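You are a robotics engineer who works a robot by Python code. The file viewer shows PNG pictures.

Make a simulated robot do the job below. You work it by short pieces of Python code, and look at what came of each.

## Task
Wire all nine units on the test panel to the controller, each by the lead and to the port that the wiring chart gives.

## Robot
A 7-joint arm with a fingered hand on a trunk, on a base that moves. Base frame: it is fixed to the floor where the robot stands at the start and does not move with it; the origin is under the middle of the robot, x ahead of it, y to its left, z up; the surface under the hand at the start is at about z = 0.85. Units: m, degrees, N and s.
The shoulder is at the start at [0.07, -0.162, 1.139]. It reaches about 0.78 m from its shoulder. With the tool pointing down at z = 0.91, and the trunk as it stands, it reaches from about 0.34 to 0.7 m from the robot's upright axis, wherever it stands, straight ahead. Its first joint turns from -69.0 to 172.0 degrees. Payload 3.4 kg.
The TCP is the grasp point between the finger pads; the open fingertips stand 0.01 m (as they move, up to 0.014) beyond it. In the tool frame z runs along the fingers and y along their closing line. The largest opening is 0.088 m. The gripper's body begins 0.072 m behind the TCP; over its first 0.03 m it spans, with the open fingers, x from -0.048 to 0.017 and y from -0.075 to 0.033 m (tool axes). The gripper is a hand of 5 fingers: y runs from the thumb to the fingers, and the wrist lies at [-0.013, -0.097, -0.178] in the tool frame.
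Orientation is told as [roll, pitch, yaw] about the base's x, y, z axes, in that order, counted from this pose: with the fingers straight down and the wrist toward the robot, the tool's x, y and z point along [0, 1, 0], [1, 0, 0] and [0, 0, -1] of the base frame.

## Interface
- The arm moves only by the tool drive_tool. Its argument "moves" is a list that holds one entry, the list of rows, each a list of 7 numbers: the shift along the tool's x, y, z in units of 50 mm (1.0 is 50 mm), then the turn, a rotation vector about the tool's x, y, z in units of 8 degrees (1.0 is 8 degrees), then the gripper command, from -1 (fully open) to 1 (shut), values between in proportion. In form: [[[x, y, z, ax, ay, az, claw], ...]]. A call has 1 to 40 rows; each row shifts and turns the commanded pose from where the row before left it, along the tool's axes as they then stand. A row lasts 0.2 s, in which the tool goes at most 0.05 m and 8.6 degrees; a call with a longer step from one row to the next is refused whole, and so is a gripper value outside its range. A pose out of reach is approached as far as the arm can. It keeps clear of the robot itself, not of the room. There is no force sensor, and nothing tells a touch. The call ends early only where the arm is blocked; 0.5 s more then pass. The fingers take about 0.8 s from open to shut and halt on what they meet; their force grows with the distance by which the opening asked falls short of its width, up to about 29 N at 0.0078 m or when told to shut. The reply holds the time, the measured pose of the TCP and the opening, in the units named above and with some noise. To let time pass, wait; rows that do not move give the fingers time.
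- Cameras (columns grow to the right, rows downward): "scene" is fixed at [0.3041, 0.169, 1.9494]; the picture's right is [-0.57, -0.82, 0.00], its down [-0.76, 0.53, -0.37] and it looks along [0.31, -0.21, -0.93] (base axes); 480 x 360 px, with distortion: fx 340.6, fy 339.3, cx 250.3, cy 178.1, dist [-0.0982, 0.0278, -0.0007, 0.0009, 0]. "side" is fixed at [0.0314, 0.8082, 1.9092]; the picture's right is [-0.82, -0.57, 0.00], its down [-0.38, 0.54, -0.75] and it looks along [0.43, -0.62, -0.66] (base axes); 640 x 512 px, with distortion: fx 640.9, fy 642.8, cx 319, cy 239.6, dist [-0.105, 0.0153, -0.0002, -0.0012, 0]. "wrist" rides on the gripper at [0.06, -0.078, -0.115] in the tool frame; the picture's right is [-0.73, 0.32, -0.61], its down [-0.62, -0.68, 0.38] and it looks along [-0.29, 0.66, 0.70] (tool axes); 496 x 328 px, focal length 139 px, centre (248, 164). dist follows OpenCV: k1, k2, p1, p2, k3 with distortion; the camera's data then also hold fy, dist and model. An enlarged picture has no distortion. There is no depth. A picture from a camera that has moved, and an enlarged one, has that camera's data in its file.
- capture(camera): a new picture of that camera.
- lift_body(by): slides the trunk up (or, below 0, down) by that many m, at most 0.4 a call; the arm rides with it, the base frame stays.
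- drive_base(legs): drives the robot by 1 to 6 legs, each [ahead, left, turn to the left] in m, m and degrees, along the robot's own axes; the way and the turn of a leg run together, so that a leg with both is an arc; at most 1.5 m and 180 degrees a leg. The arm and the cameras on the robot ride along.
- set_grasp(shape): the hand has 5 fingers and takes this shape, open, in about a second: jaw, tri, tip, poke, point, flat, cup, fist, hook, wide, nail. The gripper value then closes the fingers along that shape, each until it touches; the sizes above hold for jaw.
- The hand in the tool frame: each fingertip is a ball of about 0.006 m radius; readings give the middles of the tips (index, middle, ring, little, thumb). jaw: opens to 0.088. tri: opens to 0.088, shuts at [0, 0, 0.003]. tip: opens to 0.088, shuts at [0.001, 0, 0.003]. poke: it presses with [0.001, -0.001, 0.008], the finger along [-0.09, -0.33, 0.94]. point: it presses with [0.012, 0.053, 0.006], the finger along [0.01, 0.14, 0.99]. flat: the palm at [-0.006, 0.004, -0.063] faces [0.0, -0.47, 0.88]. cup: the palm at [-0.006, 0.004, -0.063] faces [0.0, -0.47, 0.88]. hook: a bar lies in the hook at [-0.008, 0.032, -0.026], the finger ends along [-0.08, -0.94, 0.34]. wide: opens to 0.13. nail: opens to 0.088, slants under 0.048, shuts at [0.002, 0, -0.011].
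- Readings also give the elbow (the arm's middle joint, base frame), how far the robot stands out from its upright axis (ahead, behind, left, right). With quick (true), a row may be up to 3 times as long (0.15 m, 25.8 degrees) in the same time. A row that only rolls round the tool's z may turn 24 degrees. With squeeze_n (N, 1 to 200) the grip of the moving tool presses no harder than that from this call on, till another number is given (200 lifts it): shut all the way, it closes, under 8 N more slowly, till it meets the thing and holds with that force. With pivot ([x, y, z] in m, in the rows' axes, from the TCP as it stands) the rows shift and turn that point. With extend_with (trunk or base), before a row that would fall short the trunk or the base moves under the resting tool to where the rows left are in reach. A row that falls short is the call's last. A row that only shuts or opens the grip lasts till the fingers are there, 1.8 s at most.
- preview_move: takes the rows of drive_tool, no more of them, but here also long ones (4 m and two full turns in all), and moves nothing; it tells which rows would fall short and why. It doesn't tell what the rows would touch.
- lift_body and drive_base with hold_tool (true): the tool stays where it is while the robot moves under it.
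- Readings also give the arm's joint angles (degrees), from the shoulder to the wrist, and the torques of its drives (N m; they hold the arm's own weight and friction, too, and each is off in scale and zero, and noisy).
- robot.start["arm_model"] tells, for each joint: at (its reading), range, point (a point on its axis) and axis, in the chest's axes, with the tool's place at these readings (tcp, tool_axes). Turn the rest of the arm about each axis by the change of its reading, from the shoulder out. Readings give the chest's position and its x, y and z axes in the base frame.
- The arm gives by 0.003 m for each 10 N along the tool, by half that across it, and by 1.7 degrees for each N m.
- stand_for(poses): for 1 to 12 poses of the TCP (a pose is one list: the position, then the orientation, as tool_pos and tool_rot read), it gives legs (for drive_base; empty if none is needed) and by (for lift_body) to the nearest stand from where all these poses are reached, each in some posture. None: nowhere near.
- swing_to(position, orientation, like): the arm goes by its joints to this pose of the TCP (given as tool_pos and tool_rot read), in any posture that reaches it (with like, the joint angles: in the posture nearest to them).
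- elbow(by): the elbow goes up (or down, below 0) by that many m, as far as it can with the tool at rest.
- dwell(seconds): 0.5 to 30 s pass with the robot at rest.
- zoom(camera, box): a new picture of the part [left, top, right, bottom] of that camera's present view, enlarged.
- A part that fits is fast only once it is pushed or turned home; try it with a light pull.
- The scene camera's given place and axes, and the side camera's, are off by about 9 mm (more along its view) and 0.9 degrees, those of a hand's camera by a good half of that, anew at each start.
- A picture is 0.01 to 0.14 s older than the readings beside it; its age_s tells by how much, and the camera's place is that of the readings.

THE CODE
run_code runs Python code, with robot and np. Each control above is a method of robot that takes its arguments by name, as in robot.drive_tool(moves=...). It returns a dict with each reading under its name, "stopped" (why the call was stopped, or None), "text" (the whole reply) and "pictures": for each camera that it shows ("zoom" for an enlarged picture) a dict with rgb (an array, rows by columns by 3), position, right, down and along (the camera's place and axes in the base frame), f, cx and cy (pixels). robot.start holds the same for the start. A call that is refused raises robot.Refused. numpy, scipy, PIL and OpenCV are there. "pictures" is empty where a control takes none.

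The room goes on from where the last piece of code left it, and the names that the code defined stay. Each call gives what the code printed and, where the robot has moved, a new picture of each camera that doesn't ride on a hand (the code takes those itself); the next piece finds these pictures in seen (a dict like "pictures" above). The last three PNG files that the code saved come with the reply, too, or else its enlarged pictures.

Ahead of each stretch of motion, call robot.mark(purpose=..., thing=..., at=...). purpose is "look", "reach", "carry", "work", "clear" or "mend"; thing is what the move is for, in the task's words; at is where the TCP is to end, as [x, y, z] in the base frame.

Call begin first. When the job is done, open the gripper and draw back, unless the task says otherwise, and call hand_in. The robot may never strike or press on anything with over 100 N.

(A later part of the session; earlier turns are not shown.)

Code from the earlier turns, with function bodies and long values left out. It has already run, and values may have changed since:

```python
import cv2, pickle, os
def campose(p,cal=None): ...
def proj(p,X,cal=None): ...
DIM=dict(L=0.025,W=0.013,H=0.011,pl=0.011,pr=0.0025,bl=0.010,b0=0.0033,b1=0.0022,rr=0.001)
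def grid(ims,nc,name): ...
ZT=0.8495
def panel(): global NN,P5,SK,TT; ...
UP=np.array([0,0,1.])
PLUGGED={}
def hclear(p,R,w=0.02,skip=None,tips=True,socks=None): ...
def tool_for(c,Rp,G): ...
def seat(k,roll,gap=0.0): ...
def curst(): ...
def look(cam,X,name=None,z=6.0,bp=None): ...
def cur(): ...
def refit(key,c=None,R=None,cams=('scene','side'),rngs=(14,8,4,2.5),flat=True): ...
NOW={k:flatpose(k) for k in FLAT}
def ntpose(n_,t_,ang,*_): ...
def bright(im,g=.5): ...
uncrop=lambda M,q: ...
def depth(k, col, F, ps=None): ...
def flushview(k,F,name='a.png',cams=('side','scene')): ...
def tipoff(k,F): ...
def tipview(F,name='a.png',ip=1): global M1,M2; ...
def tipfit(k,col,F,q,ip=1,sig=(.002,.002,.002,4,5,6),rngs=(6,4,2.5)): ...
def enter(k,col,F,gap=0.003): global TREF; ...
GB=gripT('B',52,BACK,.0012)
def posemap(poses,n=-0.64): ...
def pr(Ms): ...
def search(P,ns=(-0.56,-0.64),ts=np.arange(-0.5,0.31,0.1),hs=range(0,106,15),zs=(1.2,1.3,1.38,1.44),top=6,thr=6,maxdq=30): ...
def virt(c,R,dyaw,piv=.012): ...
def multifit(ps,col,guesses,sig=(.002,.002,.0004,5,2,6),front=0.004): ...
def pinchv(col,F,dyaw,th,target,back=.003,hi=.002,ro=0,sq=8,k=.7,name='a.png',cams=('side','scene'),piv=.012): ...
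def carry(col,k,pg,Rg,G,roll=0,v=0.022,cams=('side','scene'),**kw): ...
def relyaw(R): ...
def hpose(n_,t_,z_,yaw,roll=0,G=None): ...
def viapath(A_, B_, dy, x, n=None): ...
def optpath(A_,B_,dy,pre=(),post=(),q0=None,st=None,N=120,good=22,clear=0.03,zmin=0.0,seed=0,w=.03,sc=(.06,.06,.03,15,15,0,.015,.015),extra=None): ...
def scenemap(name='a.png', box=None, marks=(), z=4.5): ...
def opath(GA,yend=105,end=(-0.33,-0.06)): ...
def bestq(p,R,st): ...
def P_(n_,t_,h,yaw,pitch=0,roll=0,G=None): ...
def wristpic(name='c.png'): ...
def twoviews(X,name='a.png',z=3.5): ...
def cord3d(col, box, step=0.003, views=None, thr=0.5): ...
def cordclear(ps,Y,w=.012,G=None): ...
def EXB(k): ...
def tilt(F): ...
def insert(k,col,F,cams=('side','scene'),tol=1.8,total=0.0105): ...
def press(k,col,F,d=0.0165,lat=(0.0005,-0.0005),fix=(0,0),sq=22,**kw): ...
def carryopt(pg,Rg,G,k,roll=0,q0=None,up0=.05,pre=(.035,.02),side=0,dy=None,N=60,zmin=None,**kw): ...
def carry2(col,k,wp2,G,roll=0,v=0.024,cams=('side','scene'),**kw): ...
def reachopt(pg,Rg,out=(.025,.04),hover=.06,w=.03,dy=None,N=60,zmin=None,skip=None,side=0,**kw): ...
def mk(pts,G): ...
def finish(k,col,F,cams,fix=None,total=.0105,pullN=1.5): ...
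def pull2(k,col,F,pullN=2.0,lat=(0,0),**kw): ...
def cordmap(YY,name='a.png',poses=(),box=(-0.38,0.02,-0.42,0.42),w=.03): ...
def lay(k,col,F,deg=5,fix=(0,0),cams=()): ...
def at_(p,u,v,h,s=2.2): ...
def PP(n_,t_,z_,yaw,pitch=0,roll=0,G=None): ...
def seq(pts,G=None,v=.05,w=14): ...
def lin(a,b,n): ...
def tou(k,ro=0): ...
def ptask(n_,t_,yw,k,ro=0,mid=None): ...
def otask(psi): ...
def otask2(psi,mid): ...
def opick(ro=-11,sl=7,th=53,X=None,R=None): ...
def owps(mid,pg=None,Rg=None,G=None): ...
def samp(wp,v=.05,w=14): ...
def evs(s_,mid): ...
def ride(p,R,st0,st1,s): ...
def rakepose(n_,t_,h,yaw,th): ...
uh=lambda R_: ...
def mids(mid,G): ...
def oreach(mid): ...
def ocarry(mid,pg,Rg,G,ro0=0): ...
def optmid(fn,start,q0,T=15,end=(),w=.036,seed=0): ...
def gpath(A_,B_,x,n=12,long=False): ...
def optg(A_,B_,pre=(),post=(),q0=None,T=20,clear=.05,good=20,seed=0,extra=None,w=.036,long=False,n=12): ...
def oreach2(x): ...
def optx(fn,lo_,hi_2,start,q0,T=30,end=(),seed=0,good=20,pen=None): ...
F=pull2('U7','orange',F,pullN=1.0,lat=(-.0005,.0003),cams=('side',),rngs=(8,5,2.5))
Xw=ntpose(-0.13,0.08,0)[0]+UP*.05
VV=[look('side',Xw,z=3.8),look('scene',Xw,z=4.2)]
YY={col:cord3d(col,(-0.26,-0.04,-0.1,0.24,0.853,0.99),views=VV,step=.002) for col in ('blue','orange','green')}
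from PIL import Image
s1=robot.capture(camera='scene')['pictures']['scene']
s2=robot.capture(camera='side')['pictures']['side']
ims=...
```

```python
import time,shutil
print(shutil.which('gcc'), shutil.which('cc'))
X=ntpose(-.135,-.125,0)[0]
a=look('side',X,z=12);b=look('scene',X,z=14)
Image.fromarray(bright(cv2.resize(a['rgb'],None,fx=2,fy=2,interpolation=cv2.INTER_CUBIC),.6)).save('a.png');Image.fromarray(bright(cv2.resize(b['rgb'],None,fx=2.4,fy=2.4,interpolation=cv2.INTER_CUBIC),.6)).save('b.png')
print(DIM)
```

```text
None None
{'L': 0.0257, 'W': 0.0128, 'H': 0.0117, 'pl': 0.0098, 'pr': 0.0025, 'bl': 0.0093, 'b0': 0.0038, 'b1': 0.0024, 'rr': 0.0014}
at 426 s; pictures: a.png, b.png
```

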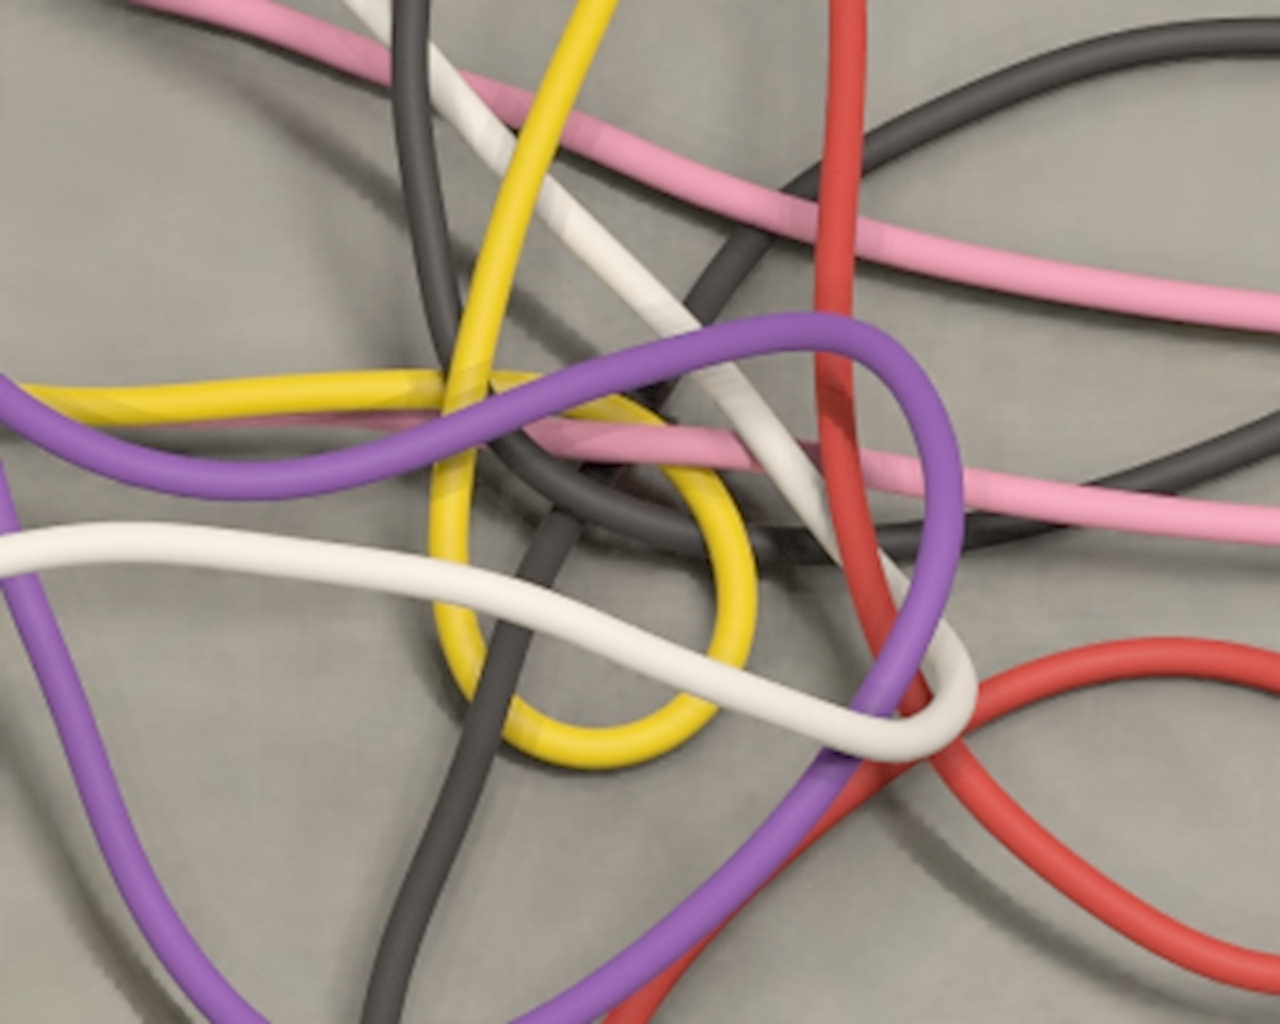

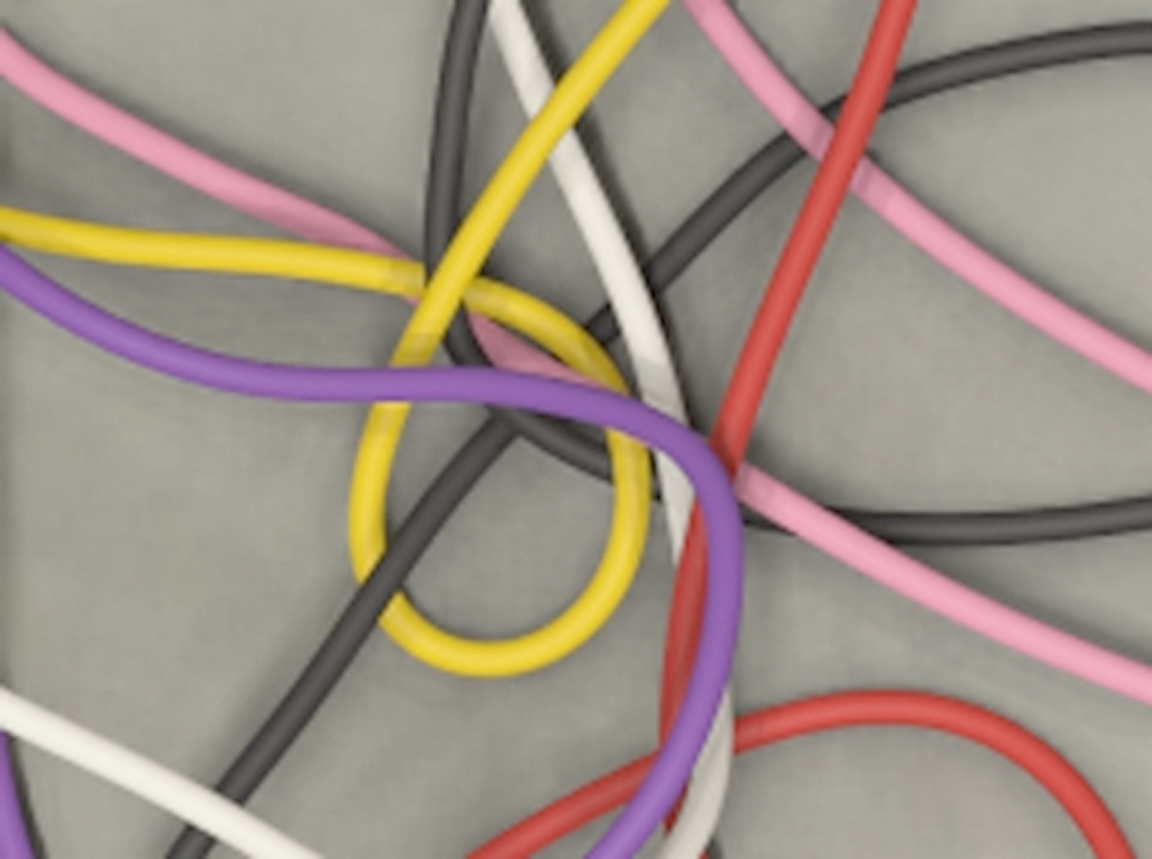

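```python
ZB=b
from scipy.interpolate import splprep,splev
Rb_,ob_=campose(ZB)
def onray(X,h):
    s=(ZT+h*1e-3-ob_[2])/(X[2]-ob_[2]);return ob_+(X-ob_)*s
def cz(u,v,h):
    d=Rb_@np.array([(u/2.4-ZB['cx'])/ZB['f'],(v/2.4-ZB['cy'])/ZB['f'],1]);return onray(ob_+d,h)
def cm(x,y,h):
    r=.33/900;X=P5+(-y*r)*NN+(-0.32+x*r)*TT;X[2]=ZT+.003;return onray(X,h)
def boot(k):return [SK[k]-NN*.035,SK[k]-NN*.041]
def fb(key):c,R=NOW[key];return [c-R[:,0]*(DIM['L']/2+.0093)]
M_=lambda *a:[cm(*x) for x in a];C_=lambda *a:[cz(*x) for x in a]
TR={}
TR['pink']=fb(('pink',1))+M_((680,503,5))+C_((1152,685,5),(1000,610,6),(860,535,6.6),(750,485,8.5),(680,440,11),(620,405,13),(540,360,10),(480,320,6),(410,270,3.5),(300,215,2),(150,135,2),(0,45,2))+M_((392,160,2),(384,110,2),(402,62,2),(445,42,2),(495,58,2),(535,105,2),(565,170,2),(592,240,3))+C_((815,130,6.4),(860,175,6.3),(1000,280,5),(1152,380,5))+M_((725,448,6.5),(775,497,5.5))+fb(('pink',0))
TR['black']=boot('P3')+M_((632,95,42),(605,150,34),(565,203,27))+C_((470,0,23),(445,130,18),(440,270,13.5),(465,350,11.5),(520,420,7.5),(600,465,4.2),(660,490,3),(760,515,2),(860,530,2),(1000,530,2),(1152,512,2))+M_((735,440,2),(772,415,2),(782,372,2),(755,325,2),(710,302,2))+C_((900,90,2),(800,140,2),(660,270,2),(595,330,2),(510,425,2.5),(440,510,5),(380,590,6.5),(300,700,5),(190,859,3))+M_((335,502,4))+fb(('black',1))
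TR['yellow']=boot('U2')+M_((190,75,98),(270,158,65),(350,220,38))+C_((0,225,22),(200,255,14),(400,275,9),(470,290,7.5),(540,315,7),(590,350,7),(620,400,8),(630,480,8.5),(615,570,5),(560,640,2),(480,660,2),(410,625,2),(380,590,2.2),(365,520,6),(385,420,12),(420,330,17),(460,270,21),(550,130,26),(655,0,29))+M_((660,208,35),(730,182,39),(810,150,43),(862,112,47))+boot('P5')[::-1]
TR['red']=boot('P4')+M_((745,135,40),(712,200,31))+C_((900,0,24),(850,150,23),(790,300,23),(735,440,23.5),(695,560,23),(680,720,13),(680,820,8))+M_((527,545,3),(555,590,2),(600,595,2),(632,555,2),(625,500,2))+C_((1000,715,2),(880,708,2),(740,735,2),(600,795,2),(490,859,2))+M_((385,520,2),(310,568,2),(240,625,2),(205,660,4))+fb(('red',1))
TR['white']=boot('P2')+M_((518,95,39),(540,180,23))+C_((505,0,17),(560,140,15),(620,280,15),(660,400,17),(680,480,18),(698,570,18),(718,700,21),(700,830,28))+M_((510,497,36),(480,498,45),(445,475,50),(400,430,54),(345,375,57),(290,342,60),(200,295,68),(100,225,85),(0,152,105))+boot('U1')[::-1]
TR['purple']=boot('P1')+M_((390,110,40),(393,200,26),(382,280,20),(360,370,16),(353,435,15),(375,480,16),(420,499,19),(470,497,24),(515,475,32))+C_((690,750,40),(725,600,50),(715,470,57),(620,408,62),(450,380,66),(280,378,70),(130,335,76),(0,265,82))+M_((385,245,95),(367,170,112))+boot('U3')[::-1]
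def resamp(P,n=None,ds=.002):
    P=np.array(P);d=np.r_[0,np.cumsum(np.linalg.norm(np.diff(P,axis=0),axis=1))];tck,u=splprep(P.T,u=d,s=0,k=3);Q=np.array(splev(np.linspace(0,d[-1],2000),tck)).T;s=np.r_[0,np.cumsum(np.linalg.norm(np.diff(Q,axis=0),axis=1))]
    si=np.linspace(0,s[-1],n or int(s[-1]/ds));return np.stack([np.interp(si,s,Q[:,i]) for i in range(3)],1),s[-1]
SV=look('side',ntpose(-.12,-.16,0)[0],z=3.0);SC=look('scene',ntpose(-.12,-.16,0)[0],z=3.6)
CC=dict(purple=(120,0,220),white=(0,255,255),yellow=(200,140,0),red=(255,0,0),pink=(255,0,200),black=(0,255,0))
def ovl(p,TR,name,k=2.5):
    im=cv2.resize(bright(p['rgb'],.65),None,fx=k,fy=k,interpolation=cv2.INTER_CUBIC)
    for col,P in TR.items():
        Q,L=resamp(P,ds=.005)
        for u in proj(p,Q)*k+k/2:cv2.circle(im,(int(u[0]),int(u[1])),2,CC[col],-1)
    Image.fromarray(im).save(name)
for col,P in TR.items():print(col,round(resamp(P)[1],3))
ovl(SV,TR,'a.png');ovl(SC,TR,'b.png')
```

```text
pink 0.48
black 0.476
yellow 0.485
red 0.478
white 0.48
purple 0.444
at 426 s; pictures: a.png, b.png
```

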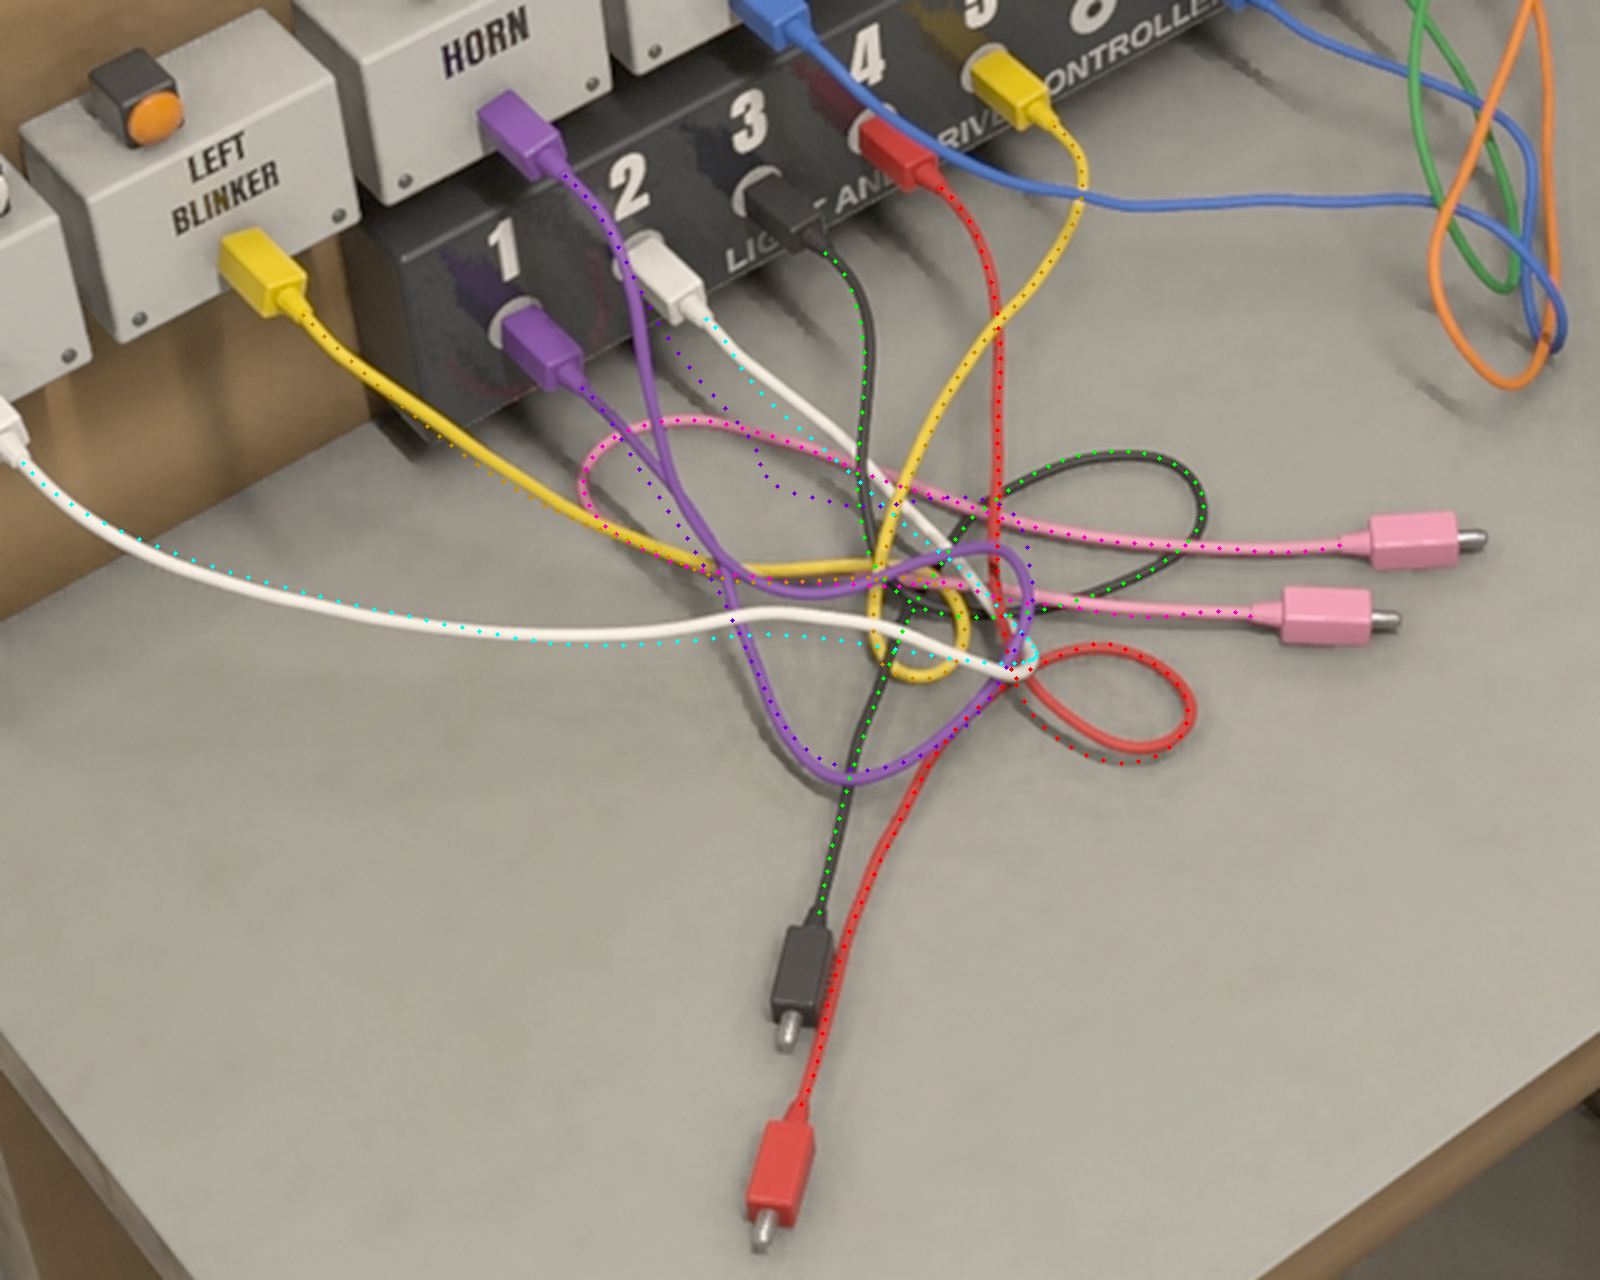

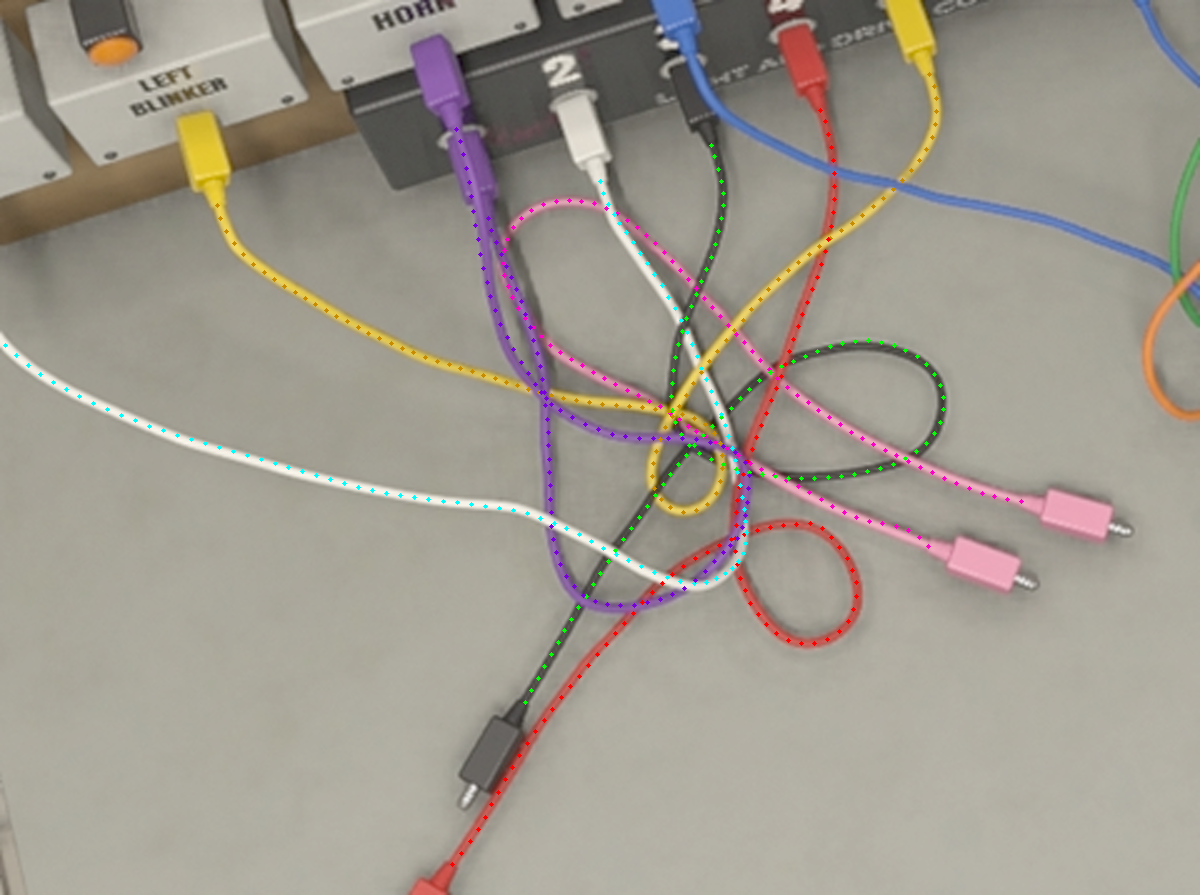

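```python
TR['purple']=boot('P1')+M_((390,110,46),(393,200,36),(382,280,27),(360,370,19),(353,435,16),(375,480,16),(420,499,19),(470,497,24),(515,475,31))+C_((690,750,37),(725,600,42),(715,470,44),(620,408,42),(450,380,38),(280,378,36),(130,335,39),(0,265,46))+M_((385,245,62),(367,170,98))+boot('U3')[::-1]
TR['white']=boot('P2')+M_((518,95,45),(540,180,27))+C_((505,0,20),(560,140,19),(620,280,19),(660,400,19),(680,480,19),(698,570,19),(718,700,22),(700,830,28))+M_((510,497,34),(480,498,42),(445,475,50),(400,430,57),(345,375,63),(290,342,65),(200,295,70),(100,225,84),(0,152,102))+boot('U1')[::-1]
TR['black'][2:7]=M_((632,95,45),(605,150,39),(565,203,32))+C_((470,0,28),(445,130,21))
TR['yellow'][-10:-6]=C_((420,330,18),(460,270,22),(550,130,28),(655,0,32))
TR['red'][5:11]=C_((850,150,24),(790,300,24),(735,440,24.5),(695,560,24),(680,720,15),(680,820,12))
def topanel(X):X=np.atleast_2d(X);return np.stack([(X-P5)@NN,(X-P5)@TT,X[:,2]-ZT],1)
def frompanel(Q):X=P5+Q[...,:1]*NN+Q[...,1:2]*TT;X[...,2]=Q[...,2]+ZT;return X
def rdot(a_,b_):return np.einsum('ij,ij->i',a_,b_)
def segseg(A,D,B,E):
    r=A-B;a_=rdot(D,D);e=rdot(E,E);f=rdot(E,r);c=rdot(D,r);b_=rdot(D,E);s=np.clip((b_*f-c*e)/np.maximum(a_*e-b_*b_,1e-16),0,1);t=np.clip((b_*s+f)/e,0,1);s=np.clip((b_*t-c)/a_,0,1);return s,t,r+s[:,None]*D-t[:,None]*E
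class Cords:
    def __init__(S,TR,ends,EI=6e-5,mu=.5,mut=.6,mp=.008,w=.2,nseg=60,rest=0.):
        X=[];S.ix={};S.fix=[];seg=[];S.plug={};rad=[];kb=[];wt=[];ms=[];S.mu=mu;S.mut=mut
        for col,P in TR.items():
            Q=topanel(resamp(P,nseg+1)[0]);e=[]
            for j,k in enumerate(ends[col]):
                if isinstance(k,str):u=np.array([1.,0,0])
                else:u=NOW[k][1][:,0];u=np.array([u@NN,u@TT,0])
                q=Q[0 if j==0 else -1];e.append([q+u*.0093,q+u*.035])
            Q=np.vstack([e[0][::-1],Q,e[1]]);i0=len(X);X+=list(Q);n=len(Q);S.ix[col]=np.arange(i0,i0+n)
            for j,k in enumerate(ends[col]):
                idx=[i0+2,i0+1,i0] if j==0 else [i0+n-3,i0+n-2,i0+n-1];S.plug[k]=idx
                if isinstance(k,str):S.fix+=idx
            rad+=[.0064,.0031]+[.002]*nseg+[.0031,.0064,0];kk=np.full(n,EI/.008);kk[[0,-1]]=0;kk[[1,-2]]=.5;kk[[2,-3]]*=2;kb+=list(kk)
            ww=np.full(n,w*.008);ww[[0,1,-1,-2]]=mp*9.81/2;wt+=list(ww);mm=np.full(n,1.6e-3);mm[[0,1,-1,-2]]=.01;mm[[2,-3]]=.004;ms+=list(mm)
        S.X=np.array(X);S.V=np.zeros_like(S.X);S.rad=np.array(rad)[:-1];S.on=S.rad>0;S.L=np.linalg.norm(np.diff(S.X,axis=0),axis=1);S.kb=np.array(kb)[1:-1,None];S.wt=np.array(wt);S.im=1/np.array(ms);S.im[S.fix]=0;N=len(X);S.N=N
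        S.rn=np.full(N,.002)
        for k,i in S.plug.items():S.rn[i[1:]]=.00585
        S.H=np.zeros((N,N,3));S.Ht=np.zeros((N,3));S.t=0;S.isp=S.rad>.006;S.held=None;S.F=np.zeros_like(S.X)
    def pairs(S):
        M=(S.X[1:]+S.X[:-1])/2;from scipy.spatial import cKDTree
        p=cKDTree(M).query_pairs(.028,output_type='ndarray');i,j=p[:,0],p[:,1];k=S.on[i]&S.on[j]&(j-i>2)&(S.im[i]+S.im[j]>0);i,j=i[k],j[k];D=np.diff(S.X,axis=0)
        s,t,d=segseg(S.X[i],D[i],S.X[j],D[j]);k=np.sqrt(rdot(d,d))<S.rad[i]+S.rad[j]+.002;i,j=i[k],j[k];sw=S.isp[i]&~S.isp[j];i,j=np.where(sw,j,i),np.where(sw,i,j);k=S.isp[j]&~S.isp[i]
        S.i,S.j=i[~k],j[~k];S.pi=np.repeat(i[k],4);S.pj=np.repeat(j[k],4);S.ps=np.tile([.125,.375,.625,.875],k.sum())[:,None]
    def step(S,n,dt=2.2e-4,drag=2.,fn=None):
        X,V=S.X,S.V
        for it in range(n):
            if it%25==0:S.pairs()
            if fn is not None and it%5==0:
                P_=fn(S.t+dt*5);V[S.held]=(P_-X[S.held])/(dt*5)
            D=X[1:]-X[:-1];l=np.sqrt(rdot(D,D));T=D/l[:,None];dV=V[1:]-V[:-1];vl=rdot(dV,T);S.ten=(9000*(l-S.L))*S.on;f=((S.ten+.6*vl*S.on))[:,None]*T
            Td=(dV-vl[:,None]*T)/l[:,None];Mq=S.kb*((T[1:]-T[:-1])+np.minimum(.002,2e-5/np.maximum(S.kb,1e-9))*(Td[1:]-Td[:-1]));g=np.zeros_like(T);g[1:]+=Mq;g[:-1]-=Mq;f+=(g-rdot(g,T)[:,None]*T)/l[:,None]
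            F=np.zeros_like(X);F[:-1]+=f;F[1:]-=f;F[:,2]-=S.wt
            pen=S.rn-X[:,2];fn_=np.maximum(0,2000*pen-1.5*V[:,2])*(pen>0);F[:,2]+=fn_;Ht=S.Ht;Ht[:,:2]+=V[:,:2]*dt*300;a_=np.sqrt(rdot(Ht,Ht))+1e-12;Ht*=np.minimum(1,S.mut*fn_/a_)[:,None];F-=Ht
            F[:,0]-=2000*np.maximum(0,X[:,0]+.002)*(S.im>0)
            i,j=S.i,S.j
            if len(i):
                s,t,d=segseg(X[i],D[i],X[j],D[j]);r=np.sqrt(rdot(d,d));pen=S.rad[i]+S.rad[j]-r;k=pen>0;S.H[i[~k],j[~k]]=0
                if k.any():
                    i,j,s,t=i[k],j[k],s[k,None],t[k,None];nn_=d[k]/r[k,None];v=V[i]+s*dV[i]-V[j]-t*dV[j];vn=rdot(v,nn_);fc=np.maximum(0,2000*pen[k]-.5*vn)
                    H=S.H[i,j]+v*dt*1000;H-=rdot(H,nn_)[:,None]*nn_;H*=np.minimum(1,S.mu*fc/(np.sqrt(rdot(H,H))+1e-12))[:,None];S.H[i,j]=H;f=fc[:,None]*nn_-H
                    np.add.at(F,np.r_[i,i+1,j,j+1],np.vstack([f*(1-s),f*s,-f*(1-t),-f*t]))
            if len(S.pi):
                i,j,s=S.pi,S.pj,S.ps;P=X[i]+s*D[i]-X[j];u=T[j];a_=rdot(P,u);rp=P-a_[:,None]*u;rho=np.sqrt(rdot(rp,rp))+1e-9;da=np.abs(a_-l[j]/2)-l[j]/2+.0012;dr=rho-.0064+.0012;da_,dr_=np.maximum(da,1e-9),np.maximum(dr,1e-9);r=np.hypot(da_,dr_);pen=S.rad[i]+.0012-r;k=pen>0
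                if k.any():
                    i,j,s,u,rp=i[k],j[k],s[k],u[k],rp[k];t=(a_[k]/l[j])[:,None];nn_=(da_/r*np.sign(a_-l[S.pj]/2))[k,None]*u+(dr_/r/rho)[k,None]*rp;v=V[i]+s*dV[i]-V[j]-t*dV[j];vn=rdot(v,nn_);fc=np.maximum(0,1200*pen[k]-.3*vn);vt=v-vn[:,None]*nn_
                    f=fc[:,None]*nn_-vt*np.minimum(2.5,S.mu*fc/(np.sqrt(rdot(vt,vt))+1e-9))[:,None];tq=rp*(rdot(f,u)/l[j]*.75)[:,None]
                    np.add.at(F,np.r_[i,i+1,j,j+1],np.vstack([f*(1-s),f*s,-f*(1-t)-tq,-f*t+tq]))
            V+=F*(S.im*dt)[:,None];V*=1-drag*dt*(S.im>0)[:,None];X+=V*dt;S.t+=dt
        S.F=F
    def move(S,key,wps,v=.06,snap=None,every=.04,log=None):
        # wps: (n,t,h,yaw) of the plug's middle
        idx=S.plug[key];S.held=idx;im0=S.im[idx].copy();S.im[idx]=0;c=(S.X[idx[1]]+S.X[idx[2]])/2;u=S.X[idx[2]]-S.X[idx[1]];W=np.array([[*c,np.degrees(np.arctan2(-u[1],u[0]))]]+[list(a_) for a_ in wps]);W[0,3]+=360*np.round((W[1,3]-W[0,3])/360)
        dW=np.diff(W,axis=0);ts=np.r_[0,np.cumsum(np.maximum(np.linalg.norm(dW[:,:3],axis=1),np.abs(dW[:,3])*.0008))]/v+S.t
        def fn(t):
            a_=np.array([np.interp(t,ts,W[:,k]) for k in range(4)]);y=np.radians(a_[3]);u=np.array([np.cos(y),-np.sin(y),0]);return a_[:3]+np.array([-.02215,-.01285,.01285])[:,None]*u
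        while S.t<ts[-1]+.3:
            fs=[]
            for _ in range(max(1,int(every/v/2.2e-4/50))):S.step(50,fn=fn);fs.append(S.F[idx].sum(0))
            if snap is not None:snap.append(S.X.copy())
            if log is not None:log.append((np.linalg.norm(fs,axis=1).max(),np.linalg.norm(np.mean(fs[-5:],0))))
        S.V[idx]=0
    def free(S,key):S.im[S.plug[key]]=1/np.array([.004,.01,.01])
CD=dict(purple=(150,70,210),white=(255,255,255),yellow=(255,215,0),red=(230,40,40),pink=(255,150,195),black=(20,20,20),blue=(60,110,230),green=(40,170,70),orange=(255,130,20))
def drawsim(S,X,box=(-.37,.01,-.38,.4),W=640):
    n0,n1,t0,t1=box;s=W/(t1-t0)*2;im=np.full((int((n1-n0)*s),W*2,3),130,np.uint8);it=[]
    for col,ix in S.ix.items():
        for a_ in ix[:-1]:
            for k in range(3):A=X[a_]+(X[a_+1]-X[a_])*k/3;B=X[a_]+(X[a_+1]-X[a_])*(k+1)/3;it.append(((A[2]+B[2])/2,A,B,col,S.rad[a_]))
    for h,A,B,col,r in sorted(it,key=lambda a_:a_[0]):cv2.line(im,(int((A[1]-t0)*s),int((n1-A[0])*s)),(int((B[1]-t0)*s),int((n1-B[0])*s)),CD[col],max(1,int(2*r*s)))
    return cv2.resize(im,None,fx=.5,fy=.5,interpolation=cv2.INTER_AREA)
ENDS=dict(pink=[('pink',1),('pink',0)],black=['P3',('black',1)],yellow=['U2','P5'],red=['P4',('red',1)],white=['P2','U1'],purple=['P1','U3'])
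ims=[];t0=time.time()
for EI in (2e-5,6e-5,1.5e-4):
    S=Cords(TR,ENDS,EI=EI);X0=S.X.copy()
    if not ims:ims.append(drawsim(S,X0,(-.3,.01,-.36,.06),900))
    S.step(2000,drag=100);S.step(6000,drag=8);print(EI,{c:round(np.linalg.norm(S.X[i]-X0[i],axis=1).mean()*1e3,1) for c,i in S.ix.items()},{c:round((S.X[i]-X0[i])[:,2].mean()*1e3,1) for c,i in S.ix.items()},np.abs(S.V).max(),time.time()-t0);ims.append(drawsim(S,S.X,(-.3,.01,-.36,.06),900))
grid(ims,2,'a.png')
```

```text
2e-05 {'pink': np.float64(1.4), 'black': np.float64(1.5), 'yellow': np.float64(5.1), 'red': np.float64(2.2), 'white': np.float64(22.7), 'purple': np.float64(19.2)} {'pink': np.float64(-0.0), 'black': np.float64(0.0), 'yellow': np.float64(-2.8), 'red': np.float64(-1.3), 'white': np.float64(-19.2), 'purple': np.float64(-12.7)} 0.0011186681293832521 6.395028352737427
6e-05 {'pink': np.float64(6.5), 'black': np.float64(2.4), 'yellow': np.float64(4.7), 'red': np.float64(3.0), 'white': np.float64(18.8), 'purple': np.float64(17.8)} {'pink': np.float64(0.6), 'black': np.float64(1.4), 'yellow': np.float64(1.6), 'red': np.float64(0.2), 'white': np.float64(-13.6), 'purple': np.float64(-6.5)} 0.0009829917291330561 12.685887813568115
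0.00015 {'pink': np.float64(25.6), 'black': np.float64(5.7), 'yellow': np.float64(8.1), 'red': np.float64(6.7), 'white': np.float64(17.7), 'purple': np.float64(28.4)} {'pink': np.float64(1.0), 'black': np.float64(3.3), 'yellow': np.float64(5.5), 'red': np.float64(1.4), 'white': np.float64(-7.9), 'purple': np.float64(8.4)} 0.006978231295772729 19.29474401473999
at 426 s; pictures: a.png
```

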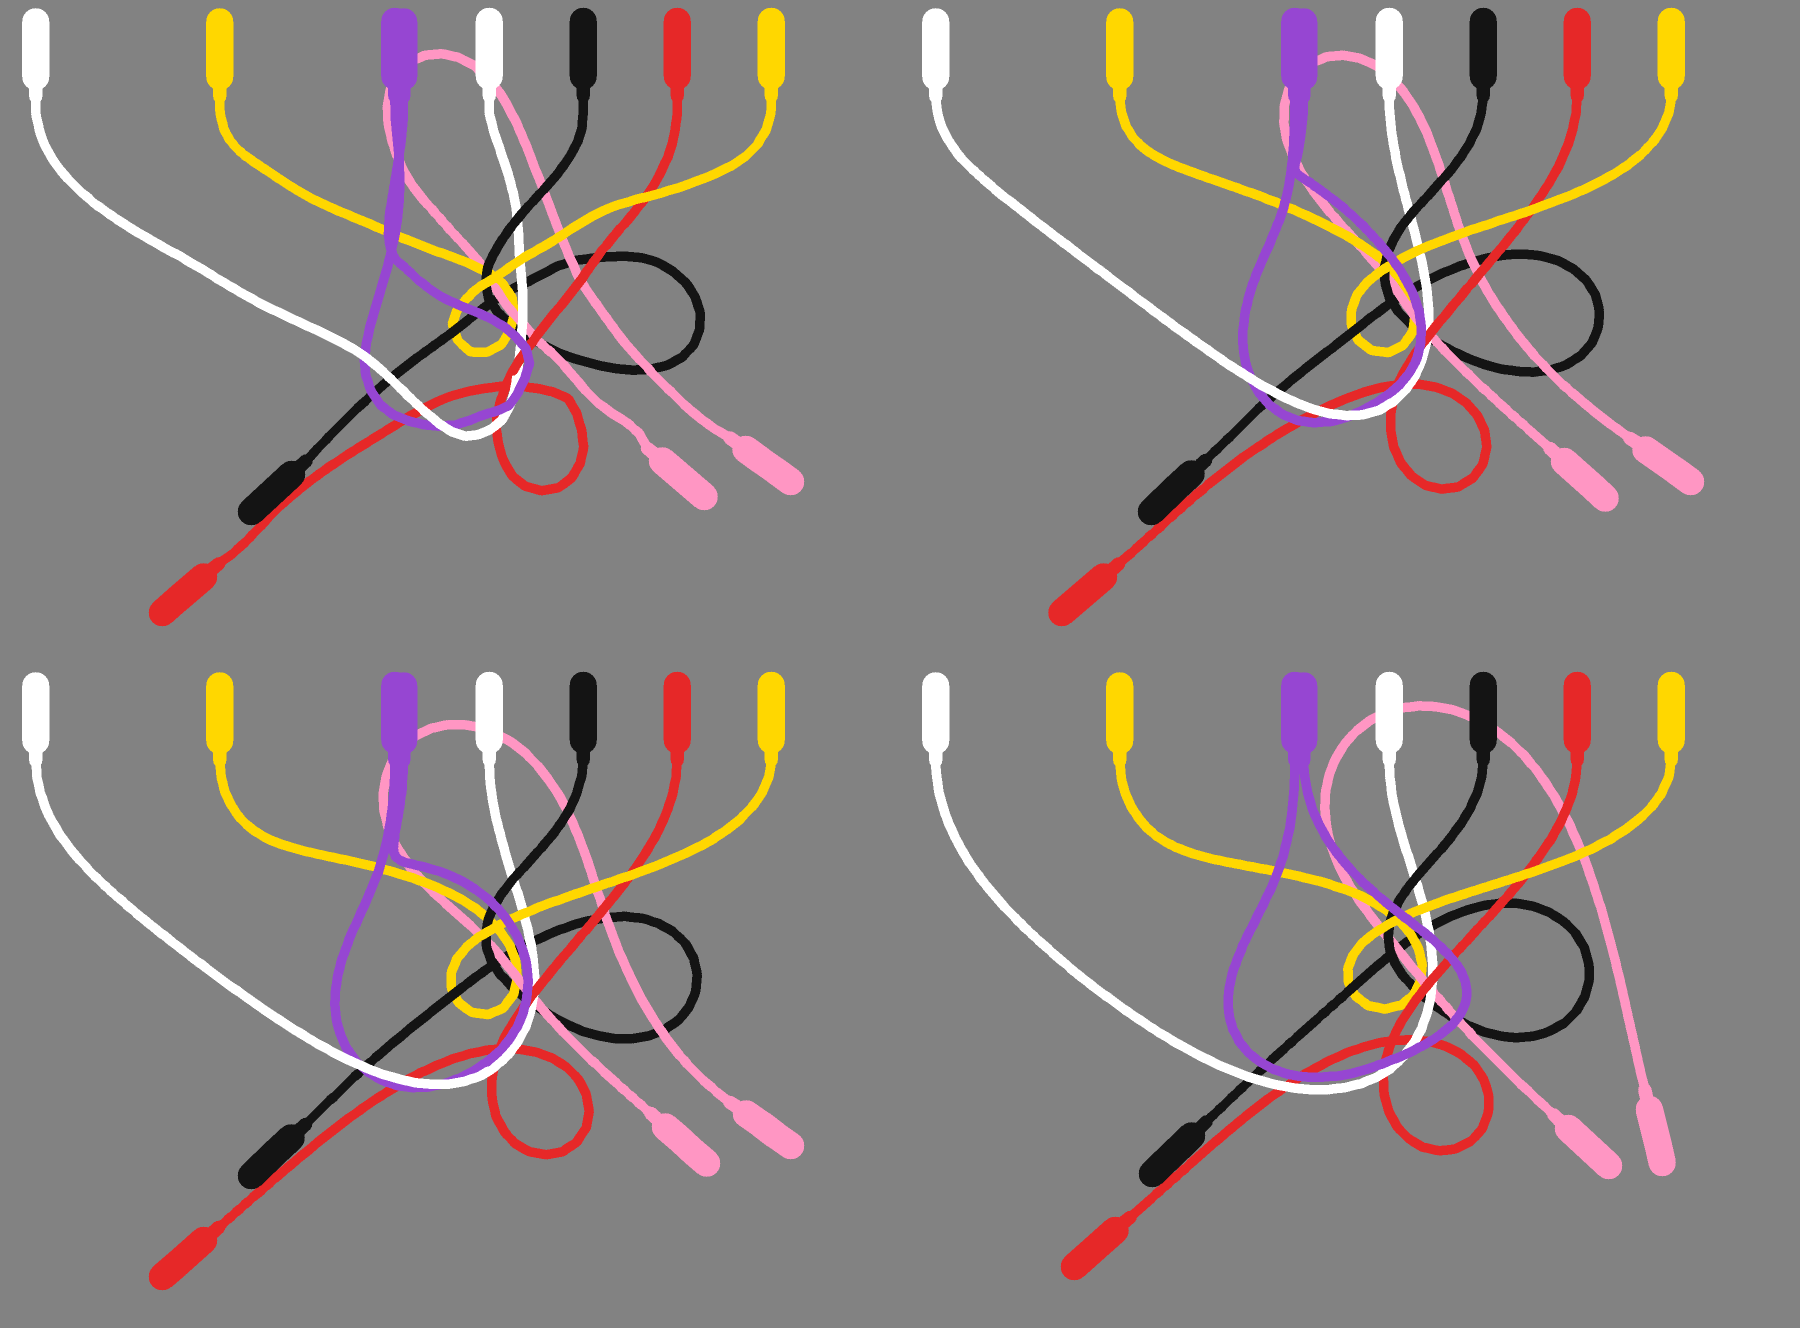

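```python
import os,copy
print(os.cpu_count(),len(os.sched_getaffinity(0)))
def fresh(**k):
    S=Cords(TR,ENDS,**k);S.step(1500,drag=100);S.step(1500,drag=10);return S
def skw(k,gap=0):q=topanel(SK[k])[0];return (q[0]-DIM['L']/2-gap,q[1],q[2],0)
SA=fresh();snap=[];log=[];t0=time.time()
SA.move(('pink',1),[(-.21,-.04,.05,-120),(-.15,.0,.08,-60),(-.07,.044,.07,0),skw('P6',.02),skw('P6')],v=.1,snap=snap,log=log,every=.05);print(time.time()-t0,np.round(log,2).T);A1=[SA.X.copy()];log=[]
SA.move(('red',1),[(-.27,-.27,.04,131),(-.27,-.14,.07,100),(-.19,-.03,.12,45),(-.08,0,.14,0),skw('U5',.02),skw('U5')],v=.1,snap=snap,log=log,every=.05);print(time.time()-t0,np.round(log,2).T);A1.append(SA.X.copy())
grid([drawsim(SA,X) for X in snap[::2]+[snap[-1]]],3,'a.png')
```

```text
2 2
10.955940008163452 [[0.2  0.22 0.24 0.22 0.21 0.19 0.15]
 [0.15 0.21 0.21 0.21 0.17 0.15 0.14]]
25.97007465362549 [[0.19 0.12 0.11 0.14 0.15 0.16 0.15 0.15 0.15 0.15 0.19]
 [0.1  0.11 0.11 0.14 0.14 0.15 0.15 0.14 0.14 0.14 0.15]]
at 426 s; pictures: a.png
```

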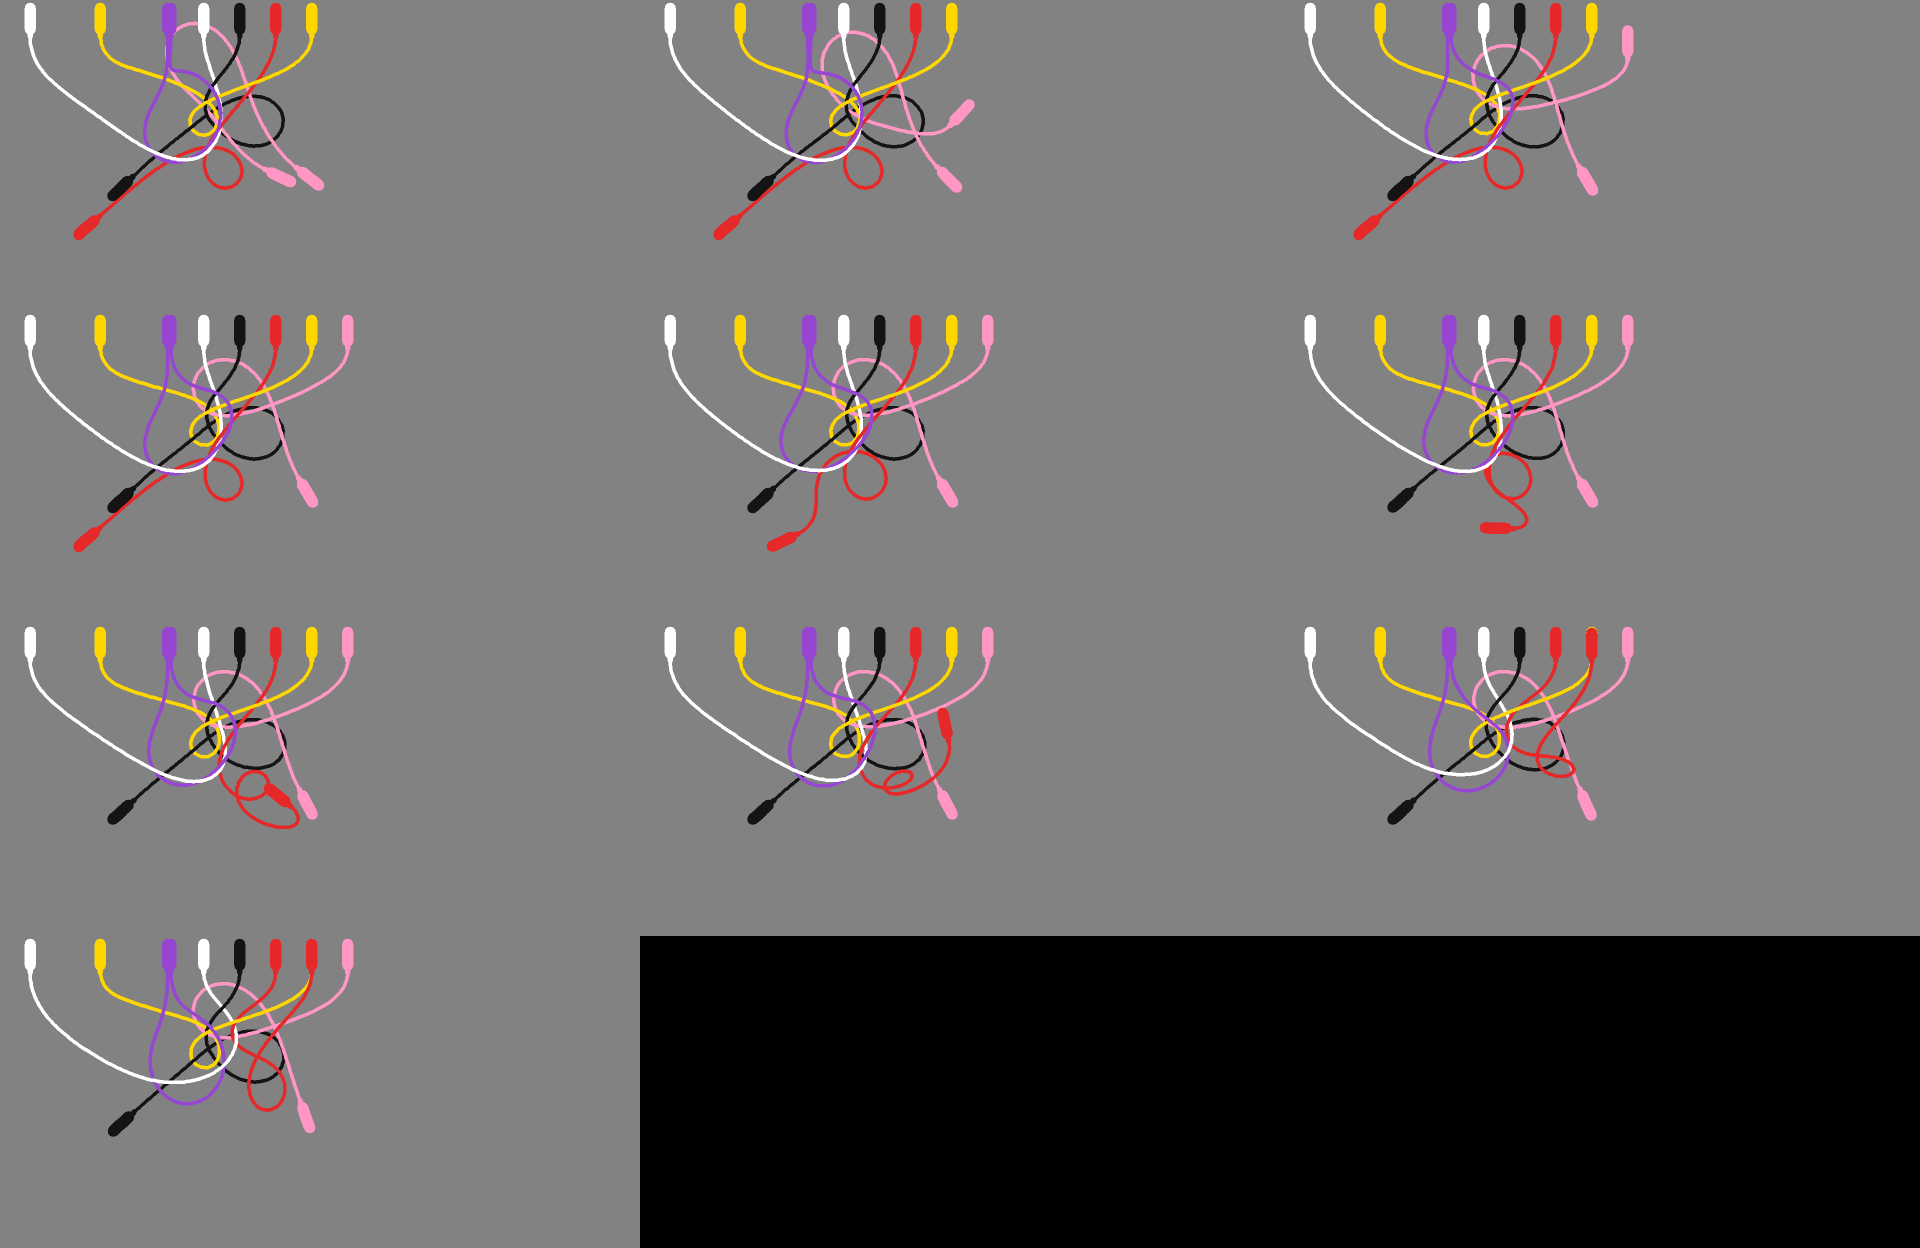

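```python
SA2=copy.deepcopy(SA);snap=[];log=[];t0=time.time()
SA.move(('black',1),[(-.22,-.233,.03,133),(-.29,-.26,.04,120),(-.30,-.12,.07,90),(-.2,.04,.12,40),(-.08,.086,.14,0),skw('U6',.02),skw('U6')],v=.1,snap=snap,log=log,every=.05);print(time.time()-t0,np.round(log,2).T);log=[];s1=snap;snap=[];SA3=copy.deepcopy(SA)
c=SA.X[SA.plug[('pink',0)][1:]].mean(0)
SA.move(('pink',0),[(c[0],c[1],.03,-150),(-.2,.1,.08,-100),(-.12,.25,.13,-60),(-.07,.343,.135,-10),skw('U9',.02),skw('U9')],v=.08,snap=snap,log=log,every=.025);print(time.time()-t0,np.round(log,2).T)
grid([drawsim(SA,X) for X in s1[::3]+[s1[-1]]+snap[::3]+[snap[-1]]],3,'a.png');print({c:round(np.median(SA.ten[i[3:-3]]),2) for c,i in SA.ix.items()})
```

```text
18.888073444366455 [[0.33 0.18 0.46 0.15 0.2  0.21 0.27 0.28 0.3  0.28 0.3  0.31 0.34 0.29]
 [0.15 0.17 0.12 0.15 0.17 0.21 0.25 0.28 0.26 0.28 0.3  0.31 0.29 0.27]]
35.74801540374756 [[0.21 0.22 0.17 0.17 0.17 0.14 0.15 0.14 0.14 0.17 0.21 0.22 0.21 0.31 0.43 0.66 0.83 0.71 0.6  0.61 0.58]
 [0.14 0.15 0.15 0.16 0.15 0.13 0.13 0.13 0.14 0.17 0.19 0.21 0.2  0.3  0.4  0.45 0.77 0.61 0.58 0.56 0.56]]
{'pink': np.float64(0.51), 'black': np.float64(-0.02), 'yellow': np.float64(0.51), 'red': np.float64(-0.0), 'white': np.float64(0.04), 'purple': np.float64(0.01)}
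at 426 s; pictures: a.png
```

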